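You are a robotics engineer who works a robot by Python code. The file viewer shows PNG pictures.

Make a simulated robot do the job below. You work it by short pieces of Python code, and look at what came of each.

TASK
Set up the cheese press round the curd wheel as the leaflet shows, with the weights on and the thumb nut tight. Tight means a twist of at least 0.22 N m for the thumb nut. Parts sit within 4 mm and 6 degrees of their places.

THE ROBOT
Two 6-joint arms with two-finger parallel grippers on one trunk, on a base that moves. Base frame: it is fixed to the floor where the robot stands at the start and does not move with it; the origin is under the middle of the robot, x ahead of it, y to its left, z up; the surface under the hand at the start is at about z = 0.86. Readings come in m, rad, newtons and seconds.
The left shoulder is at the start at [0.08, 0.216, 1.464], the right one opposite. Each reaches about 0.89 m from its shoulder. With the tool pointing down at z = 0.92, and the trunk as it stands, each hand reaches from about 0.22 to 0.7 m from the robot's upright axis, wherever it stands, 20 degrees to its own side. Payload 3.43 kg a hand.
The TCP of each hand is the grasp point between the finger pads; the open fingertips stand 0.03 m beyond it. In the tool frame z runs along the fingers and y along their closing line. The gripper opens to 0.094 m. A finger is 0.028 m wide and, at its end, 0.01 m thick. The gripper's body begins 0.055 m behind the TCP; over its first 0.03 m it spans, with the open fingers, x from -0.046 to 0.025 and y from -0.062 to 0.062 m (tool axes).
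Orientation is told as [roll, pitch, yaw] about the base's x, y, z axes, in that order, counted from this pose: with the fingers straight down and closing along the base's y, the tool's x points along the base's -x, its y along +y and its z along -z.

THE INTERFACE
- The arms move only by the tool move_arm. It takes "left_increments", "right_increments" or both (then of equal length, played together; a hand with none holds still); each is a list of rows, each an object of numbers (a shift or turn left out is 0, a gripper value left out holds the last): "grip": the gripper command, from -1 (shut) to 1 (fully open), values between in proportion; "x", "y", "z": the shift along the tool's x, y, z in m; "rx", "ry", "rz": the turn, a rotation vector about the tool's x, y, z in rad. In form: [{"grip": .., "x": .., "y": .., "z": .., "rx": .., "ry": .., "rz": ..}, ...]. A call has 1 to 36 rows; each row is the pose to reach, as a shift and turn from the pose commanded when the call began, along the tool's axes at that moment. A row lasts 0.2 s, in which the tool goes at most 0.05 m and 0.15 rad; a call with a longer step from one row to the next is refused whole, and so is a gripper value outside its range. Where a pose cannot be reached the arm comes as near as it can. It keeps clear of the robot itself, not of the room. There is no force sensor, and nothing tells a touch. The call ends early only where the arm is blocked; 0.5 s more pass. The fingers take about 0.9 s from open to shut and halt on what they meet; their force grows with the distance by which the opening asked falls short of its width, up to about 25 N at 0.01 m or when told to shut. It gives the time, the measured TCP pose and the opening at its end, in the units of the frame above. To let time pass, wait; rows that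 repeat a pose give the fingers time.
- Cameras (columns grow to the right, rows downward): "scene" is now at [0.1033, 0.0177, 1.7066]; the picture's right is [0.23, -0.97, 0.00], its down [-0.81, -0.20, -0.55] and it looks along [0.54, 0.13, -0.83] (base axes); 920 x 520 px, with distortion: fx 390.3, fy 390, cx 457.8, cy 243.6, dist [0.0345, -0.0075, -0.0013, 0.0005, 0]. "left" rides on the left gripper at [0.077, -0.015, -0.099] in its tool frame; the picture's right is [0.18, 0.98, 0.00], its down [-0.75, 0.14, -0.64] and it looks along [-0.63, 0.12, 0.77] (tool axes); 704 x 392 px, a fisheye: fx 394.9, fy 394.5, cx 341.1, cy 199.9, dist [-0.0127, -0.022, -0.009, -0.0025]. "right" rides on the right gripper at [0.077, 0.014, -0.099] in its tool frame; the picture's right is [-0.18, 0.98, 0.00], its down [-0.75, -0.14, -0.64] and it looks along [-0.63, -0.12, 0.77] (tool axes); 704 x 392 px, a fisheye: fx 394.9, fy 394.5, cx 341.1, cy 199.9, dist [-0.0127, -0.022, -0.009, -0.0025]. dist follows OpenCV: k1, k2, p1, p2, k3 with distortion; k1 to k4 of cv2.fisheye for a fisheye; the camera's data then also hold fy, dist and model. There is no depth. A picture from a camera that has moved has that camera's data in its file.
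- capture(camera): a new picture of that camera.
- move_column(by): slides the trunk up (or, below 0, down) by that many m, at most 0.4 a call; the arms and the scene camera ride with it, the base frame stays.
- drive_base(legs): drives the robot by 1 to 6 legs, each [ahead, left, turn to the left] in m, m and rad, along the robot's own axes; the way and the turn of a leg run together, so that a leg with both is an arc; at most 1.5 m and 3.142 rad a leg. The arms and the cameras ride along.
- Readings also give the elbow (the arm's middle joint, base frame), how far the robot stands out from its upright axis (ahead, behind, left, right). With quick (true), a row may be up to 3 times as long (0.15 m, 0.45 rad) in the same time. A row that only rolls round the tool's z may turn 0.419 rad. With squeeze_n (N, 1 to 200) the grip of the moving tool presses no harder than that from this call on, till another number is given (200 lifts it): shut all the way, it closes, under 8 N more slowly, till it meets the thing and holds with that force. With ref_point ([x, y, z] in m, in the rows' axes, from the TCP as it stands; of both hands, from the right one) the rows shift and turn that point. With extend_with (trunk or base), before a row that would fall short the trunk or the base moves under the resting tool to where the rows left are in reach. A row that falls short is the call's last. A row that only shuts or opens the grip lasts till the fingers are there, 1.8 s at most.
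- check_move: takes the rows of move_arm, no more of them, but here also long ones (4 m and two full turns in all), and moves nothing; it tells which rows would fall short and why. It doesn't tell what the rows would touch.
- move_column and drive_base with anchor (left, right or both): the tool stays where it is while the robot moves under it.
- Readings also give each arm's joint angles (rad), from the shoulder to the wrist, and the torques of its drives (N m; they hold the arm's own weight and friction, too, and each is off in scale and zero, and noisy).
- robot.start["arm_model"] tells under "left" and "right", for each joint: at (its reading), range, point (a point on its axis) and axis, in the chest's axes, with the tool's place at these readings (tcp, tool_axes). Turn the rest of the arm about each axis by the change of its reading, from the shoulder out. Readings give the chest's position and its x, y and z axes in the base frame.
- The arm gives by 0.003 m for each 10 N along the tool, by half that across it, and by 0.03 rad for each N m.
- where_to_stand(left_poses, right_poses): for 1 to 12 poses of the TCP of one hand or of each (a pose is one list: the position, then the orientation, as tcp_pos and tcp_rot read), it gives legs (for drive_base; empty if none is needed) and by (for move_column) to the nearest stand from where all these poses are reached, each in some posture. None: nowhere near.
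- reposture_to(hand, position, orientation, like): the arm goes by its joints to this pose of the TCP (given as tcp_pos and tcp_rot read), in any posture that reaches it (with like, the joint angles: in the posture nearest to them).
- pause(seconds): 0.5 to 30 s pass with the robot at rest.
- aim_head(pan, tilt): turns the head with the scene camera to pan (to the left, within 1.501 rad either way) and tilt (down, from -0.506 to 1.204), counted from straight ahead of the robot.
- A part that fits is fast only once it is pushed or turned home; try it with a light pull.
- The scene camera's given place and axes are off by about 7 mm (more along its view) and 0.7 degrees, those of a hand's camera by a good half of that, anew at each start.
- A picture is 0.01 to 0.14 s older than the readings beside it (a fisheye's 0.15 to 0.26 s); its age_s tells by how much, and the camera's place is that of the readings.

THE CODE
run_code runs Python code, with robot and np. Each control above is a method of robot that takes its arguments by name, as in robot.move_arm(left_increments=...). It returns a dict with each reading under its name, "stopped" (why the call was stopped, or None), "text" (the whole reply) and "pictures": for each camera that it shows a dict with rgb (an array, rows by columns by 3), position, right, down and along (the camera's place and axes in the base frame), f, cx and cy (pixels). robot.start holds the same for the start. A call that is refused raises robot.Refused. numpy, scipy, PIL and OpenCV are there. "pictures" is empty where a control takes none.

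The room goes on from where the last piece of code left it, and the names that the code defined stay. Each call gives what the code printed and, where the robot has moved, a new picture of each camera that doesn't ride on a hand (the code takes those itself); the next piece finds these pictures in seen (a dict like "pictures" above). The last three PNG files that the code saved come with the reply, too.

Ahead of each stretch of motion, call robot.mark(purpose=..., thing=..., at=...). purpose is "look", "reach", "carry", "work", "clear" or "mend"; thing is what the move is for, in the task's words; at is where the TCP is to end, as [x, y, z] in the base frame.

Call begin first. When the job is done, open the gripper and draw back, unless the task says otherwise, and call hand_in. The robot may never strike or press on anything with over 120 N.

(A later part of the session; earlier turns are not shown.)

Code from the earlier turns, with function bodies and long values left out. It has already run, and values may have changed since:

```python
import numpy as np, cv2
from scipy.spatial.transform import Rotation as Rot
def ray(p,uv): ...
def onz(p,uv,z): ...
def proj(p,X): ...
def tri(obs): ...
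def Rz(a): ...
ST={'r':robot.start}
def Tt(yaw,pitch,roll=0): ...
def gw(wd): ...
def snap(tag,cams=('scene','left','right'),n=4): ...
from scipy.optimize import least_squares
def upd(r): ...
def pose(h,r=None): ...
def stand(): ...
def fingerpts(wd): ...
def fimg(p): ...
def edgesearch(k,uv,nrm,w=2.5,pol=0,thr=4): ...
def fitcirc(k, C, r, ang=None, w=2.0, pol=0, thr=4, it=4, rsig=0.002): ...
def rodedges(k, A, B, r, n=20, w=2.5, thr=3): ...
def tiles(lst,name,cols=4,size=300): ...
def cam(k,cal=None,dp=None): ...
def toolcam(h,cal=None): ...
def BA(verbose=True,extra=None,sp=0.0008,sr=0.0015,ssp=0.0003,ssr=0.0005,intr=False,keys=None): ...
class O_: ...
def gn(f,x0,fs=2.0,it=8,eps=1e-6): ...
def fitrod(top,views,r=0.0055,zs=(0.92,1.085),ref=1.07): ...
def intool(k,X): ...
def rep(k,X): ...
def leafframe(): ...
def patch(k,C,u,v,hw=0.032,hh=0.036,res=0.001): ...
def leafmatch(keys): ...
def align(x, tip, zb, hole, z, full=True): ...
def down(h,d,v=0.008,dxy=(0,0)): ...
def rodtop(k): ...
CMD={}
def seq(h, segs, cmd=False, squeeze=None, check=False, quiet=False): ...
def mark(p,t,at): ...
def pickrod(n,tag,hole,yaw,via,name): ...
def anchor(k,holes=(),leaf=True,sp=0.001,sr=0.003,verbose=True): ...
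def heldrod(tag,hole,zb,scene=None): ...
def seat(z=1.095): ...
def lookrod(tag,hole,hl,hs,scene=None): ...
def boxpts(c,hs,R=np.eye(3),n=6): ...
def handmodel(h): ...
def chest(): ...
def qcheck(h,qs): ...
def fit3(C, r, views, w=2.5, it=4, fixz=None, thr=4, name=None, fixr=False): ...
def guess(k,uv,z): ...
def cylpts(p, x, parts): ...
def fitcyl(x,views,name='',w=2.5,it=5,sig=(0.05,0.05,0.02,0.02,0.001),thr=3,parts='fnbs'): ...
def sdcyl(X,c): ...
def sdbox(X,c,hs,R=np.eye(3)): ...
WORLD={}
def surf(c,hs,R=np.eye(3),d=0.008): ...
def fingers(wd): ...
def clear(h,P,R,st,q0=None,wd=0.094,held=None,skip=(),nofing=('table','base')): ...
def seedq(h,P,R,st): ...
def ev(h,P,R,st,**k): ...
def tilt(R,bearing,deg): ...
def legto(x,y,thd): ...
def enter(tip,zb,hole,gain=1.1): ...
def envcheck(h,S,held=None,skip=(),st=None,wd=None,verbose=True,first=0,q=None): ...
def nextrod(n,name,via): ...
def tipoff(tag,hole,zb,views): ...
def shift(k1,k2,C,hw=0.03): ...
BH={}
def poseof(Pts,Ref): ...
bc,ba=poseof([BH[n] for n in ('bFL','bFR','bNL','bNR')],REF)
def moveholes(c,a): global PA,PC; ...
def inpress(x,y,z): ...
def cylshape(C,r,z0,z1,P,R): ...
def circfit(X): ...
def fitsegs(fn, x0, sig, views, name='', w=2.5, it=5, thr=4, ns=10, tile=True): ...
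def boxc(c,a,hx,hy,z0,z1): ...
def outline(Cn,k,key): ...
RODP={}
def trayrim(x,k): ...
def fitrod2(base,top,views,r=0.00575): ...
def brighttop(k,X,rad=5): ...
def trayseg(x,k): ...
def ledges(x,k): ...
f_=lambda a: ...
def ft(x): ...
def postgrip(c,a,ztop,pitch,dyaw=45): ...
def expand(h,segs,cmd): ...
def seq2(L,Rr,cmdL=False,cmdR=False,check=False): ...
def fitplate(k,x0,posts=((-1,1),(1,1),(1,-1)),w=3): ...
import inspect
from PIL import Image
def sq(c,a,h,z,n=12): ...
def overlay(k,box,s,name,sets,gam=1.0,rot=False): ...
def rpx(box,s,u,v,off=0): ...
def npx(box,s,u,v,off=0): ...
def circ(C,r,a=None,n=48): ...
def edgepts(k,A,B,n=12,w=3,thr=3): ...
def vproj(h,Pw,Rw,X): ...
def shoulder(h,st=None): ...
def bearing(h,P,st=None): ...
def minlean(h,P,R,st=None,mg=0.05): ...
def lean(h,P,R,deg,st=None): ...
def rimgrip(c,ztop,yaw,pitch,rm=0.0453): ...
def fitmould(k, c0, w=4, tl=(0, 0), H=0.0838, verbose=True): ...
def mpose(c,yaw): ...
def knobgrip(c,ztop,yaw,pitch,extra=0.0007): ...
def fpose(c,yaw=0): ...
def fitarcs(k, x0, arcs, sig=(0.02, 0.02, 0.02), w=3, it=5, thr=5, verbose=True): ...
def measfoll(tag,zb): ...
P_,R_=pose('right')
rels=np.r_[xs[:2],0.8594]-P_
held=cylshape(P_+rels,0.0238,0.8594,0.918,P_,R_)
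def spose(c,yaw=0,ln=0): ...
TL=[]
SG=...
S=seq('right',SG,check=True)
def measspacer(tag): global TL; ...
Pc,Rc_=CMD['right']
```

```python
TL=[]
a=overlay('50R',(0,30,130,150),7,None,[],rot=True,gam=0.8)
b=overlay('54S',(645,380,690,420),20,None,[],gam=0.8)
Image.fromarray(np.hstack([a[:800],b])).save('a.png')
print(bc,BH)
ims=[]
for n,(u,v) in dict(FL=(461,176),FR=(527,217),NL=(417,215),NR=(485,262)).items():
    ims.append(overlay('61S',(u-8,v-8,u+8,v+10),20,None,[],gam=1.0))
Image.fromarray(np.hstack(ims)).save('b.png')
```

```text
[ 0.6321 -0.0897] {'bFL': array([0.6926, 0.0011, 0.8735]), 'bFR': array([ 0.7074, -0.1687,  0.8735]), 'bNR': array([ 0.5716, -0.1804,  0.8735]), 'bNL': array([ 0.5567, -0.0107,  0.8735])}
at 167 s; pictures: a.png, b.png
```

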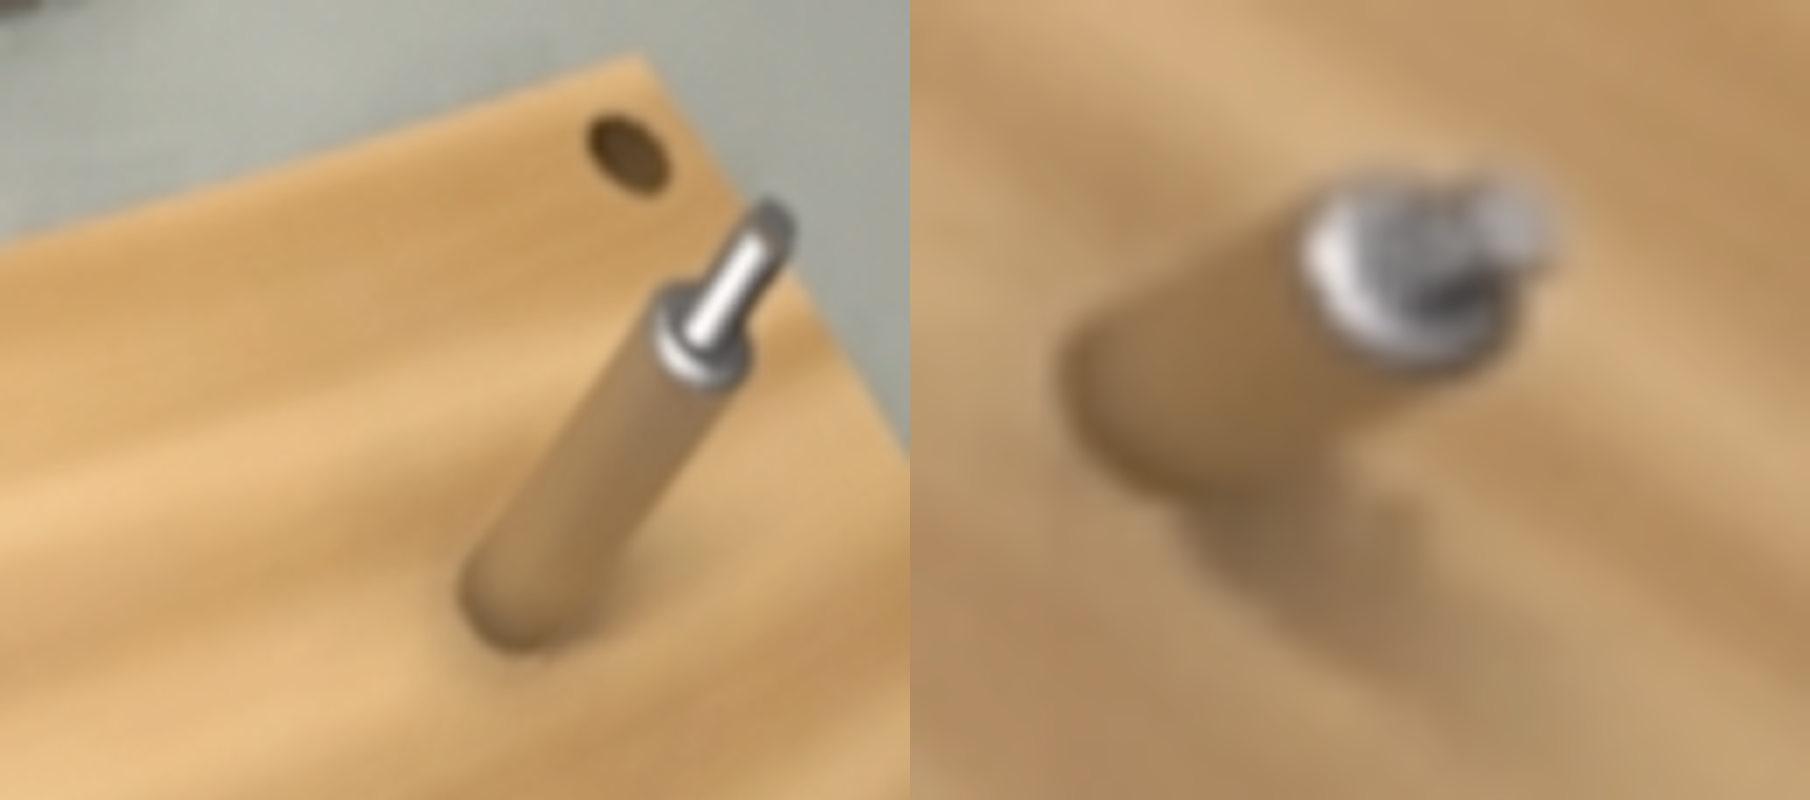

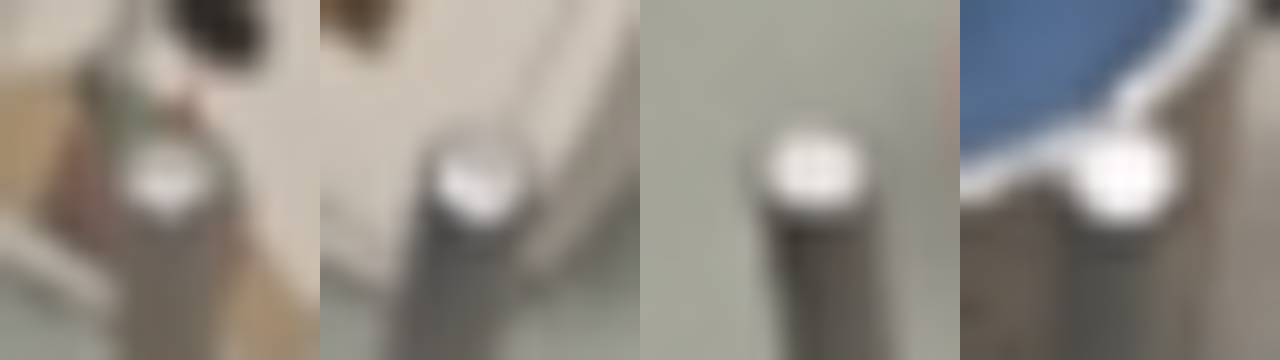

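```python
b1=(0,30,130,150); b2=(645,380,690,420)
print('spindle top',tri([(cam('50R'),rpx(b1,7,703,330)),(cam('54S'),npx(b2,20,500,262))]))
print('stud top',tri([(cam('50R'),rpx(b1,7,772,222)),(cam('54S'),npx(b2,20,602,225))]))
print('foot',tri([(cam('50R'),rpx(b1,7,523,595)),(cam('54S'),npx(b2,20,265,395))]))
UV={}
for i,(n,(u,v),(a,b)) in enumerate((('FL',(461,176),(168,178)),('FR',(527,217),(480,178)),('NL',(417,215),(812,170)),('NR',(485,262),(1122,175)))):
    UV[n]=npx((u-8,v-8),20,a-320*i,b); print(n,onz(cam('61S'),UV[n],1.120),onz(cam('61S'),UV[n],1.122),RODP[n])
ims=[]
for k in ('50R','51R','52R','53R','57R','60R','64R','66R','61R','54R','44R','61L','41L'):
    for n in UV:
        X=onz(cam('61S'),UV[n],1.120); u=proj(cam(k),X)
        if 12<u[0]<692 and 12<u[1]<380: print(k,n,np.round(u))
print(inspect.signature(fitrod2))
```

```text
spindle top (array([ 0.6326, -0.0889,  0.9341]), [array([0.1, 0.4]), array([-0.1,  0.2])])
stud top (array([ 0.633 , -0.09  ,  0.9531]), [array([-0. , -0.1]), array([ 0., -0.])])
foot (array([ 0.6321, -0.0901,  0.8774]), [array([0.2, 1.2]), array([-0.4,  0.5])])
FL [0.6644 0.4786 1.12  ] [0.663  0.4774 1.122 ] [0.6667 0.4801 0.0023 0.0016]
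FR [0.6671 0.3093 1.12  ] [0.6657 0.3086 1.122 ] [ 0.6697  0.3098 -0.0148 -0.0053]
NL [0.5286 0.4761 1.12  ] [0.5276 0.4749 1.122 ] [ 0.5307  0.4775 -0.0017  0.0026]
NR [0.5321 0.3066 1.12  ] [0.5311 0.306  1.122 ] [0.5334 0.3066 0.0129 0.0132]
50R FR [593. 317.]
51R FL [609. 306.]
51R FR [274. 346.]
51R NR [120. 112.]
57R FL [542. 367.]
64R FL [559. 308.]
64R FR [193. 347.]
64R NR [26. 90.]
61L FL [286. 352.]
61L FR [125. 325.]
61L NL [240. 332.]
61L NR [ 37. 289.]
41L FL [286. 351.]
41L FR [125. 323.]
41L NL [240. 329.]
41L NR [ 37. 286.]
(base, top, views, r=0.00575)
at 167 s; pictures: none, as the robot has not moved
```

```python
for k in ('64R','66R','60R'): anchor(k)
TOP={n:onz(cam('61S'),UV[n],1.120) for n in UV}
lst=[]
for k,n in (('50R','FR'),('51R','FL'),('51R','NR'),('64R','FL'),('64R','FR'),('64R','NR'),('61L','NR'),('61L','FR')):
    u=proj(cam(k),TOP[n]); lst.append((k,u,28,proj(cam(k),circ(TOP[n],0.00575,n=16)),k+n))
tiles(lst,'a.png',4,380)
```

```text
64R anchored on 8 [] [ 1.6  0.2  2.3  0.7  0.1 -1.8] res px 0.13
66R anchored on 4 [] [ 0.1  0.2 -0.2 -1.6  0.8 -0.9] res px 0.06
60R anchored on 6 [] [ 0.6 -0.1  1.1  1.8 -1.9 -1.6] res px 0.21
at 167 s; pictures: a.png
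```

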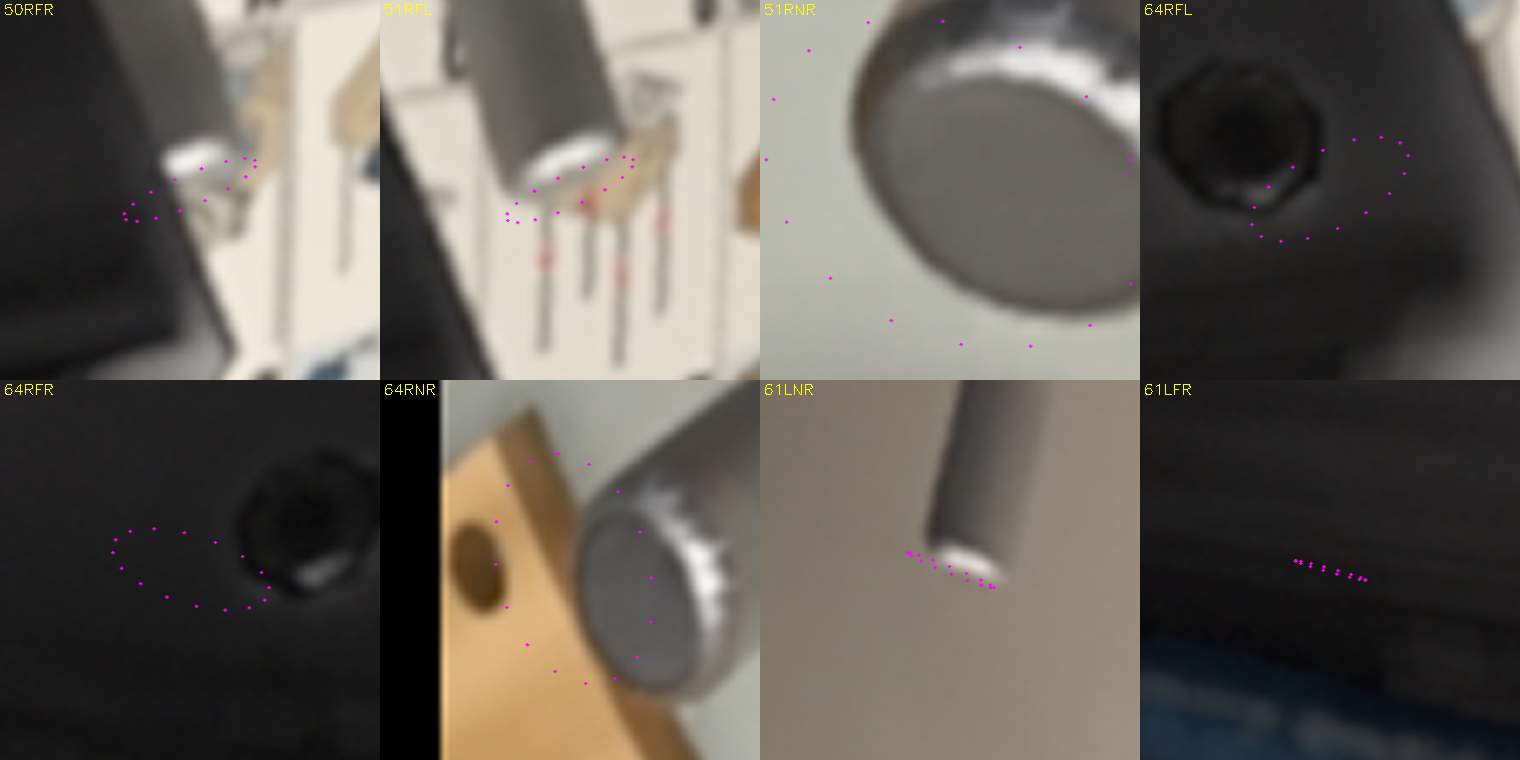

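```python
def tpx(i,a,b): k,u,half=lst[i][:3]; return (u[0]-half+(a+0.5)/380*2*half-0.5,u[1]-half+(b+0.5)/380*2*half-0.5)
S_=cam('61S')
print('FR',tri([(S_,UV['FR']),(cam('50R'),tpx(0,196,174))]))
print('FL',tri([(S_,UV['FL']),(cam('51R'),tpx(1,190,174))]))
print('NR',tri([(S_,UV['NR']),(cam('51R'),tpx(2,260,193)),(cam('64R'),tpx(5,260,215)),(cam('61L'),tpx(6,205,190))]))
for z in (1.118,1.1165):
    T={n:onz(S_,UV[n],z) for n in UV}; print(z,{n:np.round(T[n][:2],4) for n in T})
for n,views in (('FL',['51R','52R','53R','57R','60R','64R','66R','61S']),('FR',['50R','53R','57R','60R','54R','61L','61S']),('NL',['61L','41L','40L','39L','61S']),('NR',['50R','61L','44R','61S'])):
    r_=RODP[n]; print(n); out=fitrod2(np.r_[r_[:2],0.918],np.r_[onz(S_,UV[n],1.118)],views); 
```

```text
FR (array([0.6679, 0.3101, 1.1185]), [array([-0.2,  0. ]), array([-0.7,  0.4])])
FL (array([0.6658, 0.4799, 1.118 ]), [array([-0., -0.]), array([-0.1,  0. ])])
NR (array([0.5339, 0.3075, 1.1182]), [array([ 0.2, -0.4]), array([0.7, 0.3]), array([-3.2, -1.8]), array([ 0.8, -0.9])])
1.118 {'FL': array([0.6659, 0.4798]), 'FR': array([0.6685, 0.3099]), 'NL': array([0.5296, 0.4773]), 'NR': array([0.5331, 0.3073])}
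1.1165 {'FL': array([0.667 , 0.4807]), 'FR': array([0.6696, 0.3104]), 'NL': array([0.5303, 0.4782]), 'NR': array([0.5339, 0.3078])}
FL
Traceback (most recent call last):
  File "code155", line 9, in <module>
    r_=RODP[n]; print(n); out=fitrod2(np.r_[r_[:2],0.918],np.r_[onz(S_,UV[n],1.118)],views);
                              ~~~~~~~^^^^^^^^^^^^^^^^^^^^^^^^^^^^^^^^^^^^^^^^^^^^^^^^^^^^^^
  File "code80", line 6, in fitrod2
    for k,(z0,z1),sg in views:
          ^^^^^^^
ValueError: not enough values to unpack (expected 2, got 1)
at 167 s; pictures: none, as the robot has not moved
```

```python
TOP=dict(FL=np.array([0.6658,0.4799,1.118]),FR=np.array([0.6681,0.3100,1.118]),NL=np.array([0.5296,0.4773,1.118]),NR=np.array([0.5335,0.3074,1.118]))
PCt=np.mean(list(TOP.values()),0); PAt=0.0187
WORLD['spacer']=('c',(0.6005,0.3925,1.053,0.024,0.99))
for n in TOP: WORLD['r'+n]=('c',(*TOP[n][:2],1.119,0.007,0.918))
ba=np.radians(5.0); bc=np.array([0.6325,-0.0897])
def bpose(c,zb,a,psi,pitch):
    # c board centre, zb its underside, a its angle, psi the tool's yaw against the board
    return knobgrip(c,zb+0.073,np.degrees(a)+psi,pitch,0.003)
for pitch in (22,28,34):
  for psi in (45,60,75,90):
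    out=[]
    for c,zb,a in ((bc,0.859,ba),(bc,0.90,ba),((0.68,0.02),1.03,ba),((0.72,0.13),1.135,0.05),((0.66,0.17),1.135,0.05),((0.65,0.28),1.135,0.03),(PCt,1.135,PAt),(PCt,1.053,PAt)):
        Pg,Rg=bpose(c,zb,a,psi,pitch); o=ev('right',Pg,Rg,stand(),wd=0.018,skip=('spindle','board'))
        out.append('%s%.2f(%.2f,%d)'%('' if o['e']<1e-3 else '!',o['mg'],o['q'][1],o['yaw']))
    print(pitch,psi,' '.join(out),round(o['clr'],3),o['who'])
```

```text
22 45 0.54(-0.22,-36) 0.41(-0.22,-36) 0.10(0.04,-15) !0.00(0.40,0) !0.00(0.34,8) !0.00(0.48,21) 0.08(0.62,34) 0.29(0.51,34) 0.054 spacer:fing/held
22 60 0.43(-0.17,-38) 0.31(-0.16,-38) 0.03(0.08,-18) !0.00(0.42,-3) !0.00(0.36,5) !0.00(0.48,18) 0.09(0.61,32) 0.29(0.50,32) 0.054 spacer:fing/held
22 75 0.33(-0.11,-38) 0.21(-0.10,-38) !0.00(0.13,-19) !0.00(0.46,-5) !0.00(0.39,2) !0.00(0.50,16) 0.08(0.62,29) 0.28(0.51,29) 0.054 spacer:fing/held
22 90 0.24(-0.05,-38) 0.12(-0.04,-38) !0.00(0.19,-20) !0.00(0.50,-7) !0.00(0.43,0) !0.00(0.53,14) 0.06(0.64,27) 0.26(0.53,27) 0.054 spacer:fing/held
28 45 0.59(-0.25,-40) 0.47(-0.25,-40) 0.20(-0.02,-18) !0.00(0.34,-2) !0.00(0.28,8) 0.06(0.41,21) 0.17(0.55,35) 0.38(0.44,35) 0.054 spacer:fing/held
28 60 0.45(-0.18,-42) 0.34(-0.18,-42) 0.11(0.04,-21) !0.00(0.37,-5) !0.00(0.30,3) 0.06(0.42,17) 0.17(0.55,32) 0.39(0.43,32) 0.054 spacer:fing/held
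28 75 0.33(-0.10,-42) 0.21(-0.10,-42) 0.01(0.10,-23) !0.00(0.41,-8) !0.00(0.33,0) 0.03(0.44,14) 0.16(0.56,28) 0.37(0.45,28) 0.054 spacer:fing/held
28 90 0.21(-0.03,-41) 0.10(-0.03,-41) !0.00(0.17,-23) !0.00(0.47,-9) !0.00(0.38,-1) !0.00(0.49,11) 0.13(0.59,26) 0.33(0.48,26) 0.054 spacer:fing/held
34 45 0.63(-0.27,-44) 0.53(-0.28,-44) 0.31(-0.07,-20) 0.10(0.28,-3) 0.08(0.21,7) 0.17(0.35,21) 0.26(0.49,36) 0.48(0.38,36) 0.052 rNR:hand
34 60 0.46(-0.18,-46) 0.36(-0.19,-46) 0.19(-0.00,-24) 0.05(0.31,-7) 0.04(0.23,2) 0.16(0.36,17) 0.27(0.48,32) 0.49(0.37,32) 0.051 rNR:hand
34 75 0.32(-0.09,-46) 0.21(-0.10,-46) 0.07(0.08,-26) !0.00(0.37,-10) !0.00(0.28,-1) 0.12(0.39,12) 0.26(0.50,28) 0.47(0.38,28) 0.054 spacer:fing/held
34 90 0.19(-0.01,-44) 0.08(-0.01,-44) !0.00(0.16,-26) !0.00(0.44,-12) !0.00(0.34,-4) 0.07(0.44,9) 0.22(0.53,24) 0.42(0.43,24) 0.054 spacer:fing/held
at 167 s; pictures: none, as the robot has not moved
```

```python
def padgrip(c,yaw,pitch,zp=0.0215):
    R=Tt(yaw,pitch); return np.array(c,float)-R[:,2]*zp,R
def bpose(c,zb,a,psi=62,pitch=34): return padgrip(np.r_[c[:2],zb+0.0585],np.degrees(a)+psi,pitch)
Gb,RGb=bpose(bc,0.859,ba); print(Gb)
Pc,Rc_=CMD['right']
SG0=[('g',gw(0.062))]
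SG=[('p',[(np.r_[Pc[:2],1.108],Rc_),lean('right',(0.60,0.24,1.108),Tt(5,0),15),(np.array([0.625,0.0,1.05]),Tt(45,28),gw(0.055)),(Gb-RGb[:,2]*0.04+[0,0,0.01],RGb,gw(0.05))],dict(blend=[0.012,0.05,0.06],v=0.043)),('w',1)]
S=seq('right',SG0+SG+[('p',[(Gb,RGb)])],cmd=True,check=True); envcheck('right',S,first=2)
```

```text
[ 0.6278 -0.1008  0.9353]
20 rows: every row is in reach
clearance 6 13 26 30 40 49 80 115 150 148 114 81 49 20 15 18 18 15 13 13 min 12.5 ('spindle:fing/held', 14)
at 167 s; pictures: scene
```

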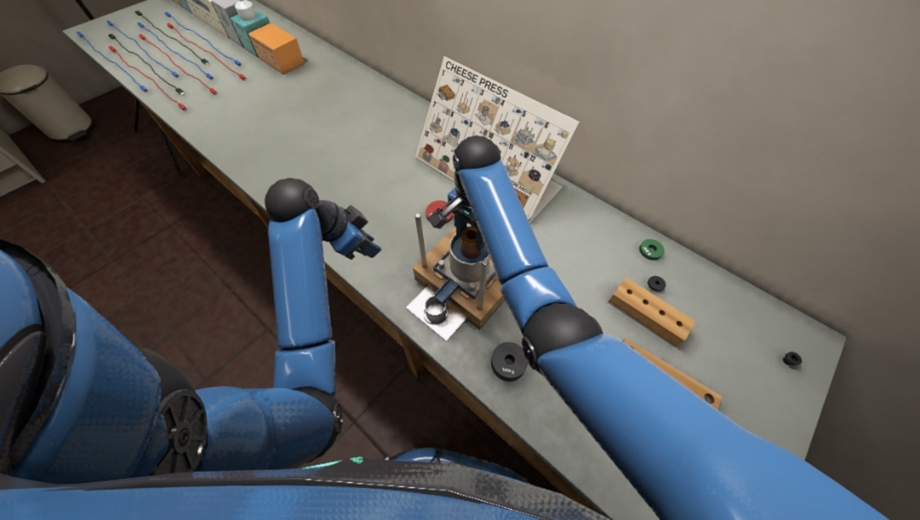

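```python
Hb=Gb-RGb[:,2]*0.055+[0,0,0.005]
SG=[('p',[(np.r_[Pc[:2],1.108],Rc_),lean('right',(0.60,0.24,1.108),Tt(5,0),15),(np.array([0.62,-0.085,1.045]),Tt(60,32),gw(0.055)),(Hb,RGb,gw(0.05))],dict(blend=[0.012,0.05,0.03],v=0.043)),('w',1)]
S=seq('right',SG0+SG,cmd=True,check=True); c=envcheck('right',S,first=2)
assert c>0.014
mark('clear','spacer',np.r_[Pc[:2],1.108])
seq('right',SG0,cmd=True)
mark('reach','top board',Gb)
seq('right',SG,cmd=True)
snap('67'); anchor('67S'); anchor('67R'); TL=[]
xs=fitcyl((0.6325,-0.0897,0.932,0.009,0.874),['67R'],'spindle',w=6,parts='sb',sig=(0.05,0.05,0.001,0.002,0.0005))
xq=fitcyl((0.6005,0.3925,1.053,0.0238,1.02),['67S'],'spacer',w=2,parts='fns',sig=(0.05,0.05,0.002,0.0001,0.0005))
tiles(TL,'b.png',2,400)
overlay('67R',(0,0,704,392),1.8,'a.png',[(circ(BH[n],0.0095,n=16),(255,0,255)) for n in BH],rot=True);
```

```text
18 rows: every row is in reach
clearance 6 12 26 29 41 45 72 107 143 161 129 100 77 63 43 29 25 25 min 17.8 ('spacer:fing/held', 2)
right 1 rows t 168.0 at [0.5998 0.3939 1.0699] err mm [-0.1  1.  -0.2] rot mrad [ 1.9 -3.5 -1.2] w 0.0617 tq [-0.32, 19.1, -0.34, 7.03, -0.08, 0.01, -0.03] chest z 1.5029
right 17 rows t 171.7 at [ 0.6152 -0.1273  0.9862] err mm [-0.5  1.7  0.2] rot mrad [ 4.2 -0.4 -2.1] w 0.0501 tq [-0.66, 4.53, -0.32, 6.52, 0.51, 0.09, 0.0] chest z 1.5029
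67S anchored on 18 [] [ 0.   0.1  0.1 -0.3  0.2  0.1] res px 0.05
67R anchored on 2 [] [-0.1  0.1 -0.  -0.6 -0.1  0.1] res px 0.08
spindle  [ 0.6306 -0.0898  0.932   0.0096  0.874 ] rms 0.09 [('67R', 24)]
spacer   [0.6008 0.3929 1.0531 0.0238 1.02  ] rms 0.13 [('67S', 50)]
at 172 s; pictures: scene, b.png, a.png
```

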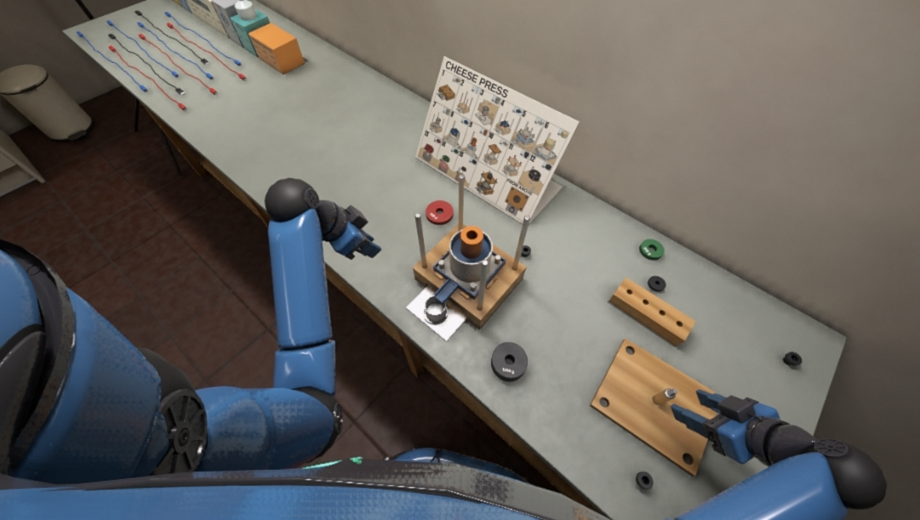

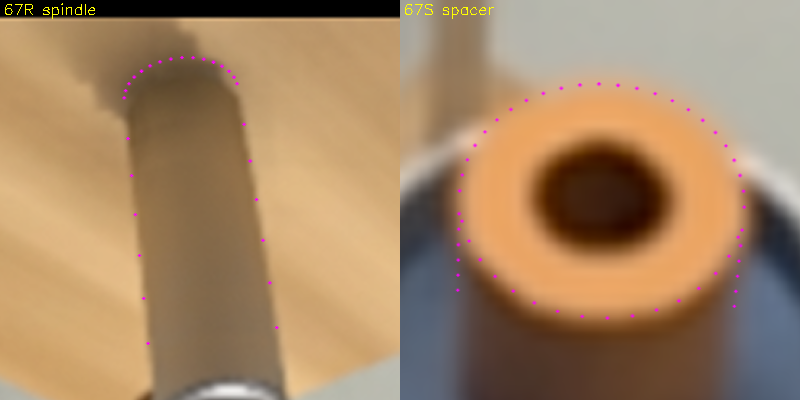

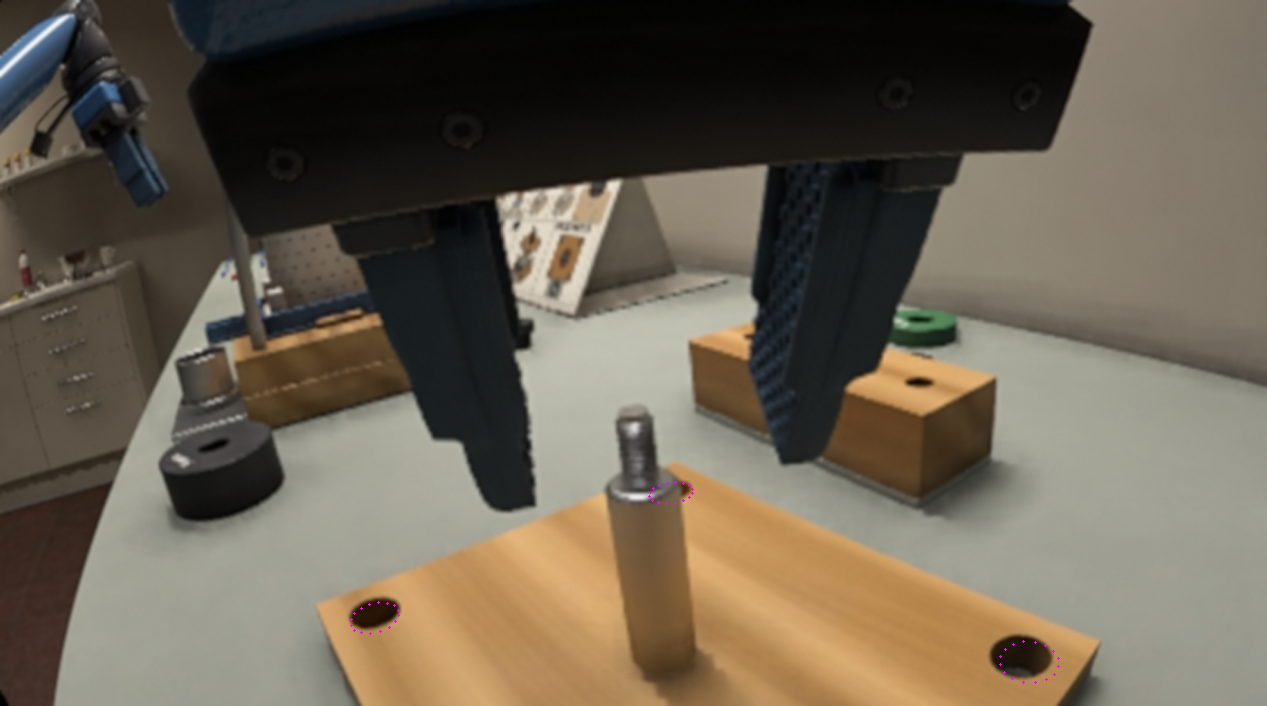

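```python
bx=(315,100,385,180)
overlay('67R',bx,12,'a.png',[],rot=True,gam=0.8)
p=cam('67R')
def fitboard(k,x0,holes=('NL','FR','FL'),w=5,spin=True,sig=(0.02,0.02,0.02,0.1,0.02,0.02),verbose=True):
    # x: centre of top face, yaw, roll, pitch
    p=cam(k); x=np.array(x0,float); HS=dict(FL=(1,1),FR=(1,-1),NL=(-1,1),NR=(-1,-1))
    def Rb(y): return Rot.from_rotvec([y[4],y[5],0]).as_matrix()@Rz(y[3])
    def pts(y,d=0):
        L=[circ((HS[n][0]*0.068,HS[n][1]*0.085,0),0.0095,np.linspace(0,360,20,endpoint=False)+d*50) for n in holes]
        return np.vstack(L)@Rb(y).T+y[:3]
    for t in range(6):
        uv=proj(p,pts(x)); tg=proj(p,pts(x,0.01))-uv; n=np.c_[tg[:,1],-tg[:,0]]; n/=np.linalg.norm(n,axis=1,keepdims=True)
        cc=np.repeat(uv.reshape(-1,20,2).mean(1),20,0); n*=np.sign(((uv-cc)*n).sum(1))[:,None]
        off,ok,st=edgesearch(k,uv,n,w if t<4 else 1.5,1,6); E=(uv+n*off[:,None])[ok]
        f=lambda y:np.r_[((proj(p,pts(y))[ok]-E)*n[ok]).sum(1),(y-np.array(x0))/np.array(sig)*0.5]
        o=least_squares(f,x,loss='cauchy',f_scale=0.5,x_scale=0.001); x=o.x
    if verbose: print(k,np.round(x,4),'rms',round(float(np.sqrt(np.median(o.fun**2))*1.48),2),ok.reshape(-1,20).sum(1))
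    return x,pts(x)
xb,Pt=fitboard('67R',(0.6321,-0.0897,0.875,ba,0,0),holes=('NL','FR'),sig=(0.02,0.02,0.02,0.1,0.001,0.001))
xb2,Pt=fitboard('67S',(0.6321,-0.0897,0.8735,ba,0,0),holes=('NL','FL','NR'),w=2,sig=(0.02,0.02,0.002,0.1,0.001,0.001))
```

```text
67R [ 0.6324 -0.0868  0.8739  0.0873 -0.0001 -0.0003] rms 0.3 [20 20]
67S [ 0.6317 -0.0894  0.8743  0.0866 -0.     -0.    ] rms 0.12 [20 20 20]
at 172 s; pictures: a.png
```

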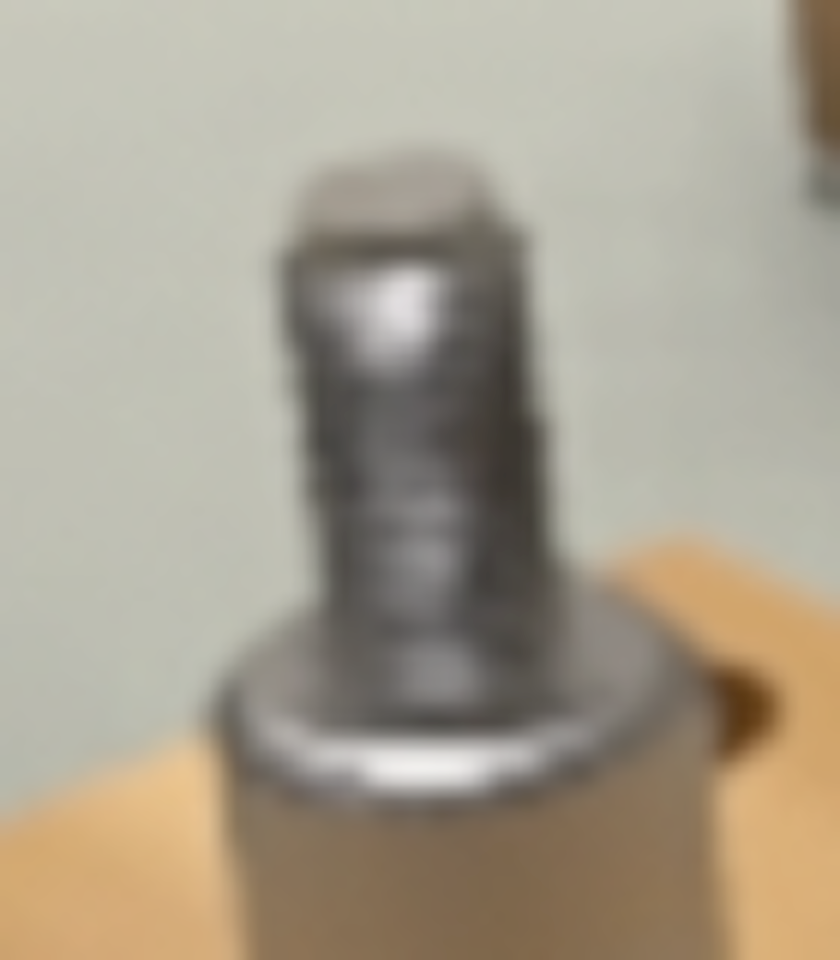

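```python
def zat(k,uv,xy):
    p=cam(k); d=ray(p,uv)[0]; o=np.array(p['position']); t=(np.array(xy)-o[:2])@d[:2]/(d[:2]@d[:2]); return o+d*t
print('spindle top',zat('67R',rpx(bx,12,460,668),xb[:2]),'stud top',zat('67R',rpx(bx,12,392,195),xb[:2]))
Gb,RGb=bpose((0.6322,-0.087),0.859,0.087); print(Gb)
seq('right',[('p',[(Gb-RGb[:,2]*0.02,RGb,gw(0.044)),(Gb,RGb,gw(0.036))],dict(v=0.02,blend=0.01)),('w',1)])
snap('68',('right',))
xb,Pt=fitboard('68R',xb,holes=('NL','FR'),sig=(0.02,0.02,0.02,0.1,0.001,0.001))
P_,R_=pose('right'); print('spindle top in tool',R_.T@(xb[:3]+[0,0,0.0595]-P_), 'pad',R_.T@(xb[:3]+[0,0,0.0435]-P_))
overlay('68R',(150,0,600,300),2.5,'a.png',[(Pt,(255,0,255))],rot=True,gam=0.7);
```

```text
spindle top [ 0.6325 -0.0868  0.9352] stud top [ 0.6322 -0.0866  0.9555]
[ 0.6275 -0.0981  0.9353]
right 6 rows t 173.3 at [ 0.6288 -0.1005  0.9348] err mm [ 1.3 -2.5 -0.6] rot mrad [-1.8 -0.8  0.4] w 0.0359 tq [-0.18, 5.89, -0.05, 6.77, 0.64, 0.13, -0.06] chest z 1.5029
68R [ 0.6328 -0.0886  0.8733  0.088  -0.0002 -0.0007] rms 0.3 [20 18]
spindle top in tool [-0.0093  0.001   0.0086] pad [-0.0003  0.0011  0.0219]
at 173 s; pictures: scene, a.png
```

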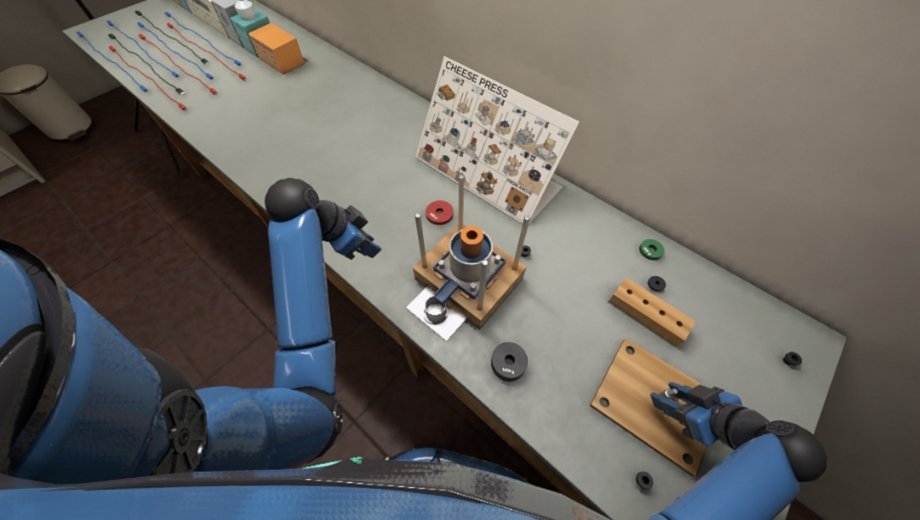

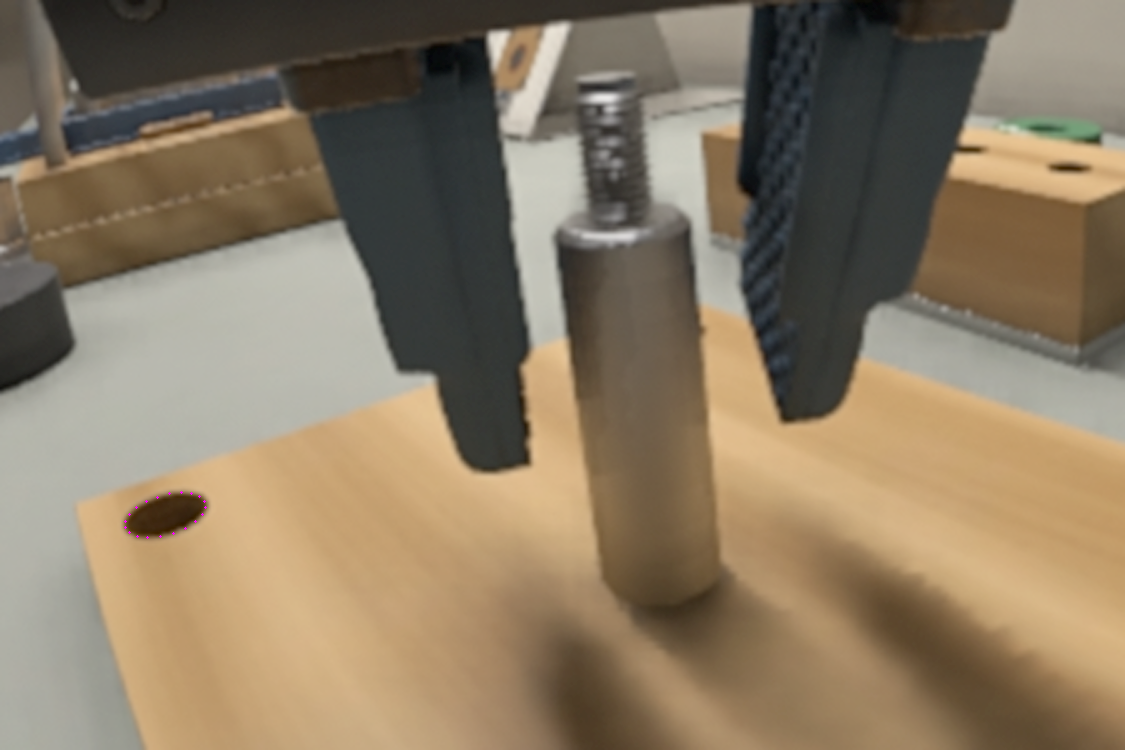

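```python
Pc,Rc_=CMD['right']
seq('right',[('p',[(Pc+[0,0,0.0075]+Rc_[:,1]*0.001,Rc_,gw(0.028))],dict(v=0.01)),('g',-1),('w',1)],cmd=True,squeeze=200)
snap('69',('right',)); wd=ST['r']['right_gripper_width']
xb,Pt=fitboard('69R',xb,holes=('NL','FR'),sig=(0.02,0.02,0.02,0.1,0.001,0.001))
P_,R_=pose('right'); print('board in tool',R_.T@(xb[:3]-P_))
assert 0.015<wd<0.021
Pc,Rc_=CMD['right']
mark('carry','top board',bpose(PCt,1.053+0.0075,PAt)[0])
seq('right',[('p',[(Pc+[0,0,0.03],Rc_)],dict(v=0.015)),('w',1)],cmd=True)
snap('70',('right','scene')); anchor('70S')
P2,R2=pose('right'); x0=np.r_[P2+R2@R_.T@(xb[:3]-P_),xb[3:]]
xb2,Pt=fitboard('70R',x0,holes=('NL','FR'),sig=(0.02,0.02,0.02,0.1,0.02,0.02)); print('board in tool',R2.T@(xb2[:3]-P2))
xb3,_=fitboard('70S',x0,holes=('NL','FL','NR'),w=2,sig=(0.02,0.02,0.002,0.1,0.01,0.01))
a=overlay('69R',(0,0,704,300),1.6,None,[],rot=True,gam=0.7);b=overlay('70R',(0,0,704,300),1.6,None,[(Pt,(255,0,255))],rot=True,gam=0.7); Image.fromarray(np.vstack([a,b])).save('a.png')
```

```text
right 3 rows t 174.3 at [ 0.6266 -0.1002  0.9411] err mm [-0.  -2.6 -1.7] rot mrad [-0.7  0.6 -0.6] w 0.0196 tq [0.03, 5.52, -0.58, 6.55, 0.45, 0.21, -0.1] chest z 1.5029
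69R [ 0.6315 -0.0889  0.8731  0.0851 -0.0002 -0.0009] rms 0.32 [20 18]
board in tool [ 0.0277 -0.0001  0.0633]
right 5 rows t 175.6 at [ 0.629  -0.0993  0.9722] err mm [ 2.4 -1.7 -0.6] rot mrad [-2.1 -0.1 -1.4] w 0.0196 tq [-0.55, 7.68, -0.18, 9.09, 1.4, 0.21, -0.02] chest z 1.5026
70S anchored on 18 [] [ 0.   0.   0.1 -0.3  0.2  0. ] res px 0.05
70R [ 0.6332 -0.0874  0.9043  0.0776  0.0042 -0.0188] rms 0.31 [20 20]
board in tool [0.0274 0.0008 0.0634]
70S [ 0.6326 -0.0892  0.9047  0.0889 -0.0025 -0.0015] rms 0.08 [20 20 20]
at 176 s; pictures: scene, a.png
```

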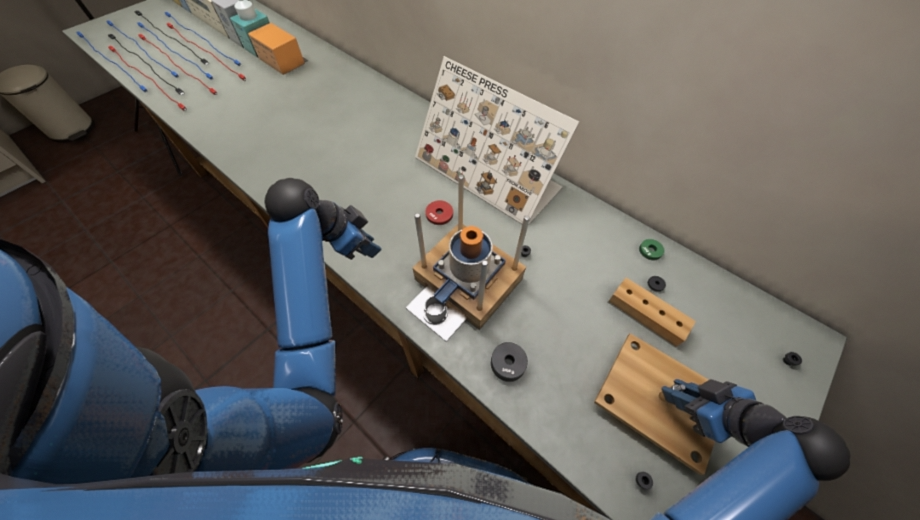

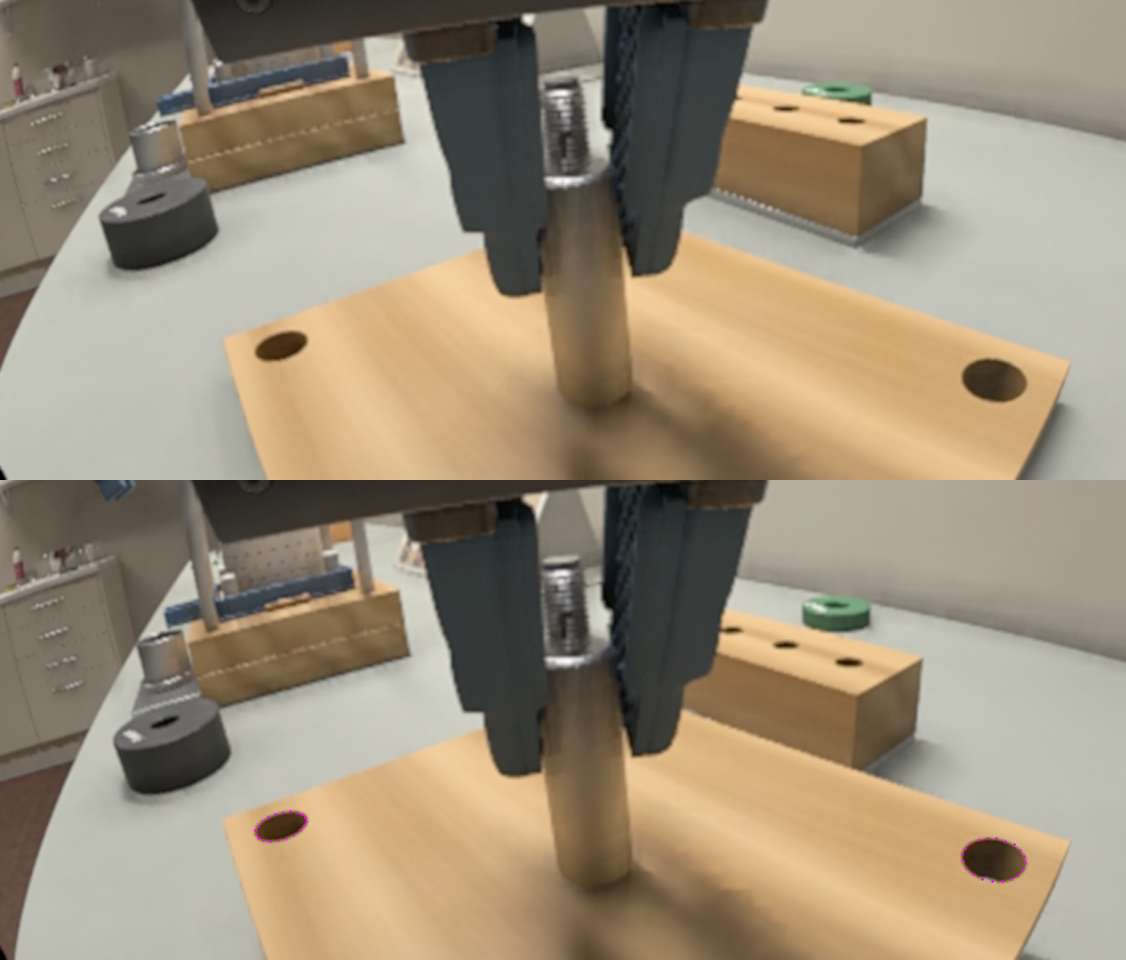

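```python
Rbt=R_.T@Rz(0.0858); cbt=R_.T@(xb[:3]-[0,0,0.0145]-P_)   # board axes and underside centre in the tool
def bp(c,a): R=Rz(a)@Rbt.T; return (np.array(c,float)-R@cbt,R)
WORLD.pop('board',None); WORLD.pop('spindle',None)
held=surf((0,0,0.00725),(0.088,0.105,0.00725),d=0.01)@Rbt.T+cbt
SG=[('p',[bp((0.655,-0.06,0.97),0.086),bp((0.745,0.09,1.13),0.03),bp((0.70,0.25,1.143),0.02),bp(np.r_[PCt[:2],1.143],PAt),bp(np.r_[PCt[:2],1.128],PAt)],dict(blend=[0.04,0.06,0.06,0.01],v=0.035)),('w',1)]
S=seq('right',SG,check=True); envcheck('right',S,held=held,wd=0.0196)
```

```text
22 rows: every row is in reach
clearance 49 55 73 94 115 138 161 154 131 103 72 41 20 22 23 24 24 24 24 22 9 9 min 9.0 ('rFL:fing/held', 20)
at 176 s; pictures: scene
```

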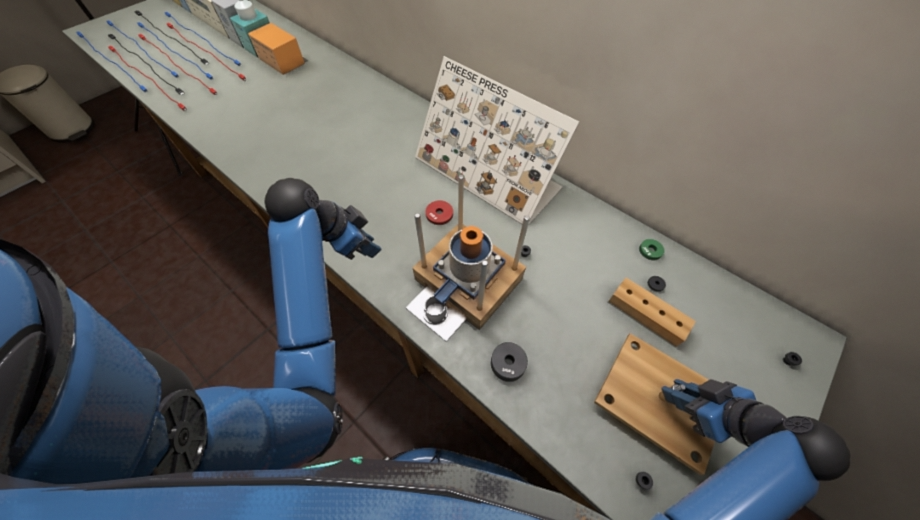

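```python
seq('right',SG)
snap('71'); anchor('71S'); anchor('71R')
P2,R2=pose('right'); cb=P2+R2@cbt; Rb_=R2@Rbt; print('by hand pose',cb,np.round(Rot.from_matrix(Rb_).as_rotvec(),4))
x0=np.r_[cb+[0,0,0.0145],np.arctan2(Rb_[1,0],Rb_[0,0]),Rb_[2,1],-Rb_[2,0]]
xb2,Pt=fitboard('71R',x0,holes=('NL','FR'),sig=(0.02,0.02,0.02,0.1,0.002,0.002))
overlay('71R',(0,0,704,392),1.6,'a.png',[(Pt,(255,0,255))],rot=True,gam=0.7)
overlay('71S',(390,140,560,300),6,'b.png',[(Pt,(255,0,255))]+[(circ(TOP[n],0.00575,n=12),(0,255,0)) for n in TOP],gam=0.8)
overlay('71L',(0,200,350,392),3,'c.png',[],gam=0.8,rot=True);
```

```text
right 22 rows t 181.1 at [0.5909 0.3839 1.2088] err mm [-2.7  1.3 -1.7] rot mrad [-4.2  2.5  2.7] w 0.0196 tq [-0.45, 19.39, -0.33, 9.19, 0.07, 1.41, -0.01] chest z 1.5029
71S anchored on 10 [] [ 0.1  0.   0.  -0.2  0.3 -0.1] res px 0.1
71R anchored on 4 [] [ 0.2 -0.1 -0.1 -0.1  0.9  0.8] res px 0.04
by hand pose [0.5963 0.3946 1.1262] [-0.0042  0.0025  0.0214]
71R [ 0.5953  0.3956  1.1408  0.0161 -0.0042 -0.0087] rms 0.4 [20 20]
at 181 s; pictures: scene, a.png, b.png, c.png
```

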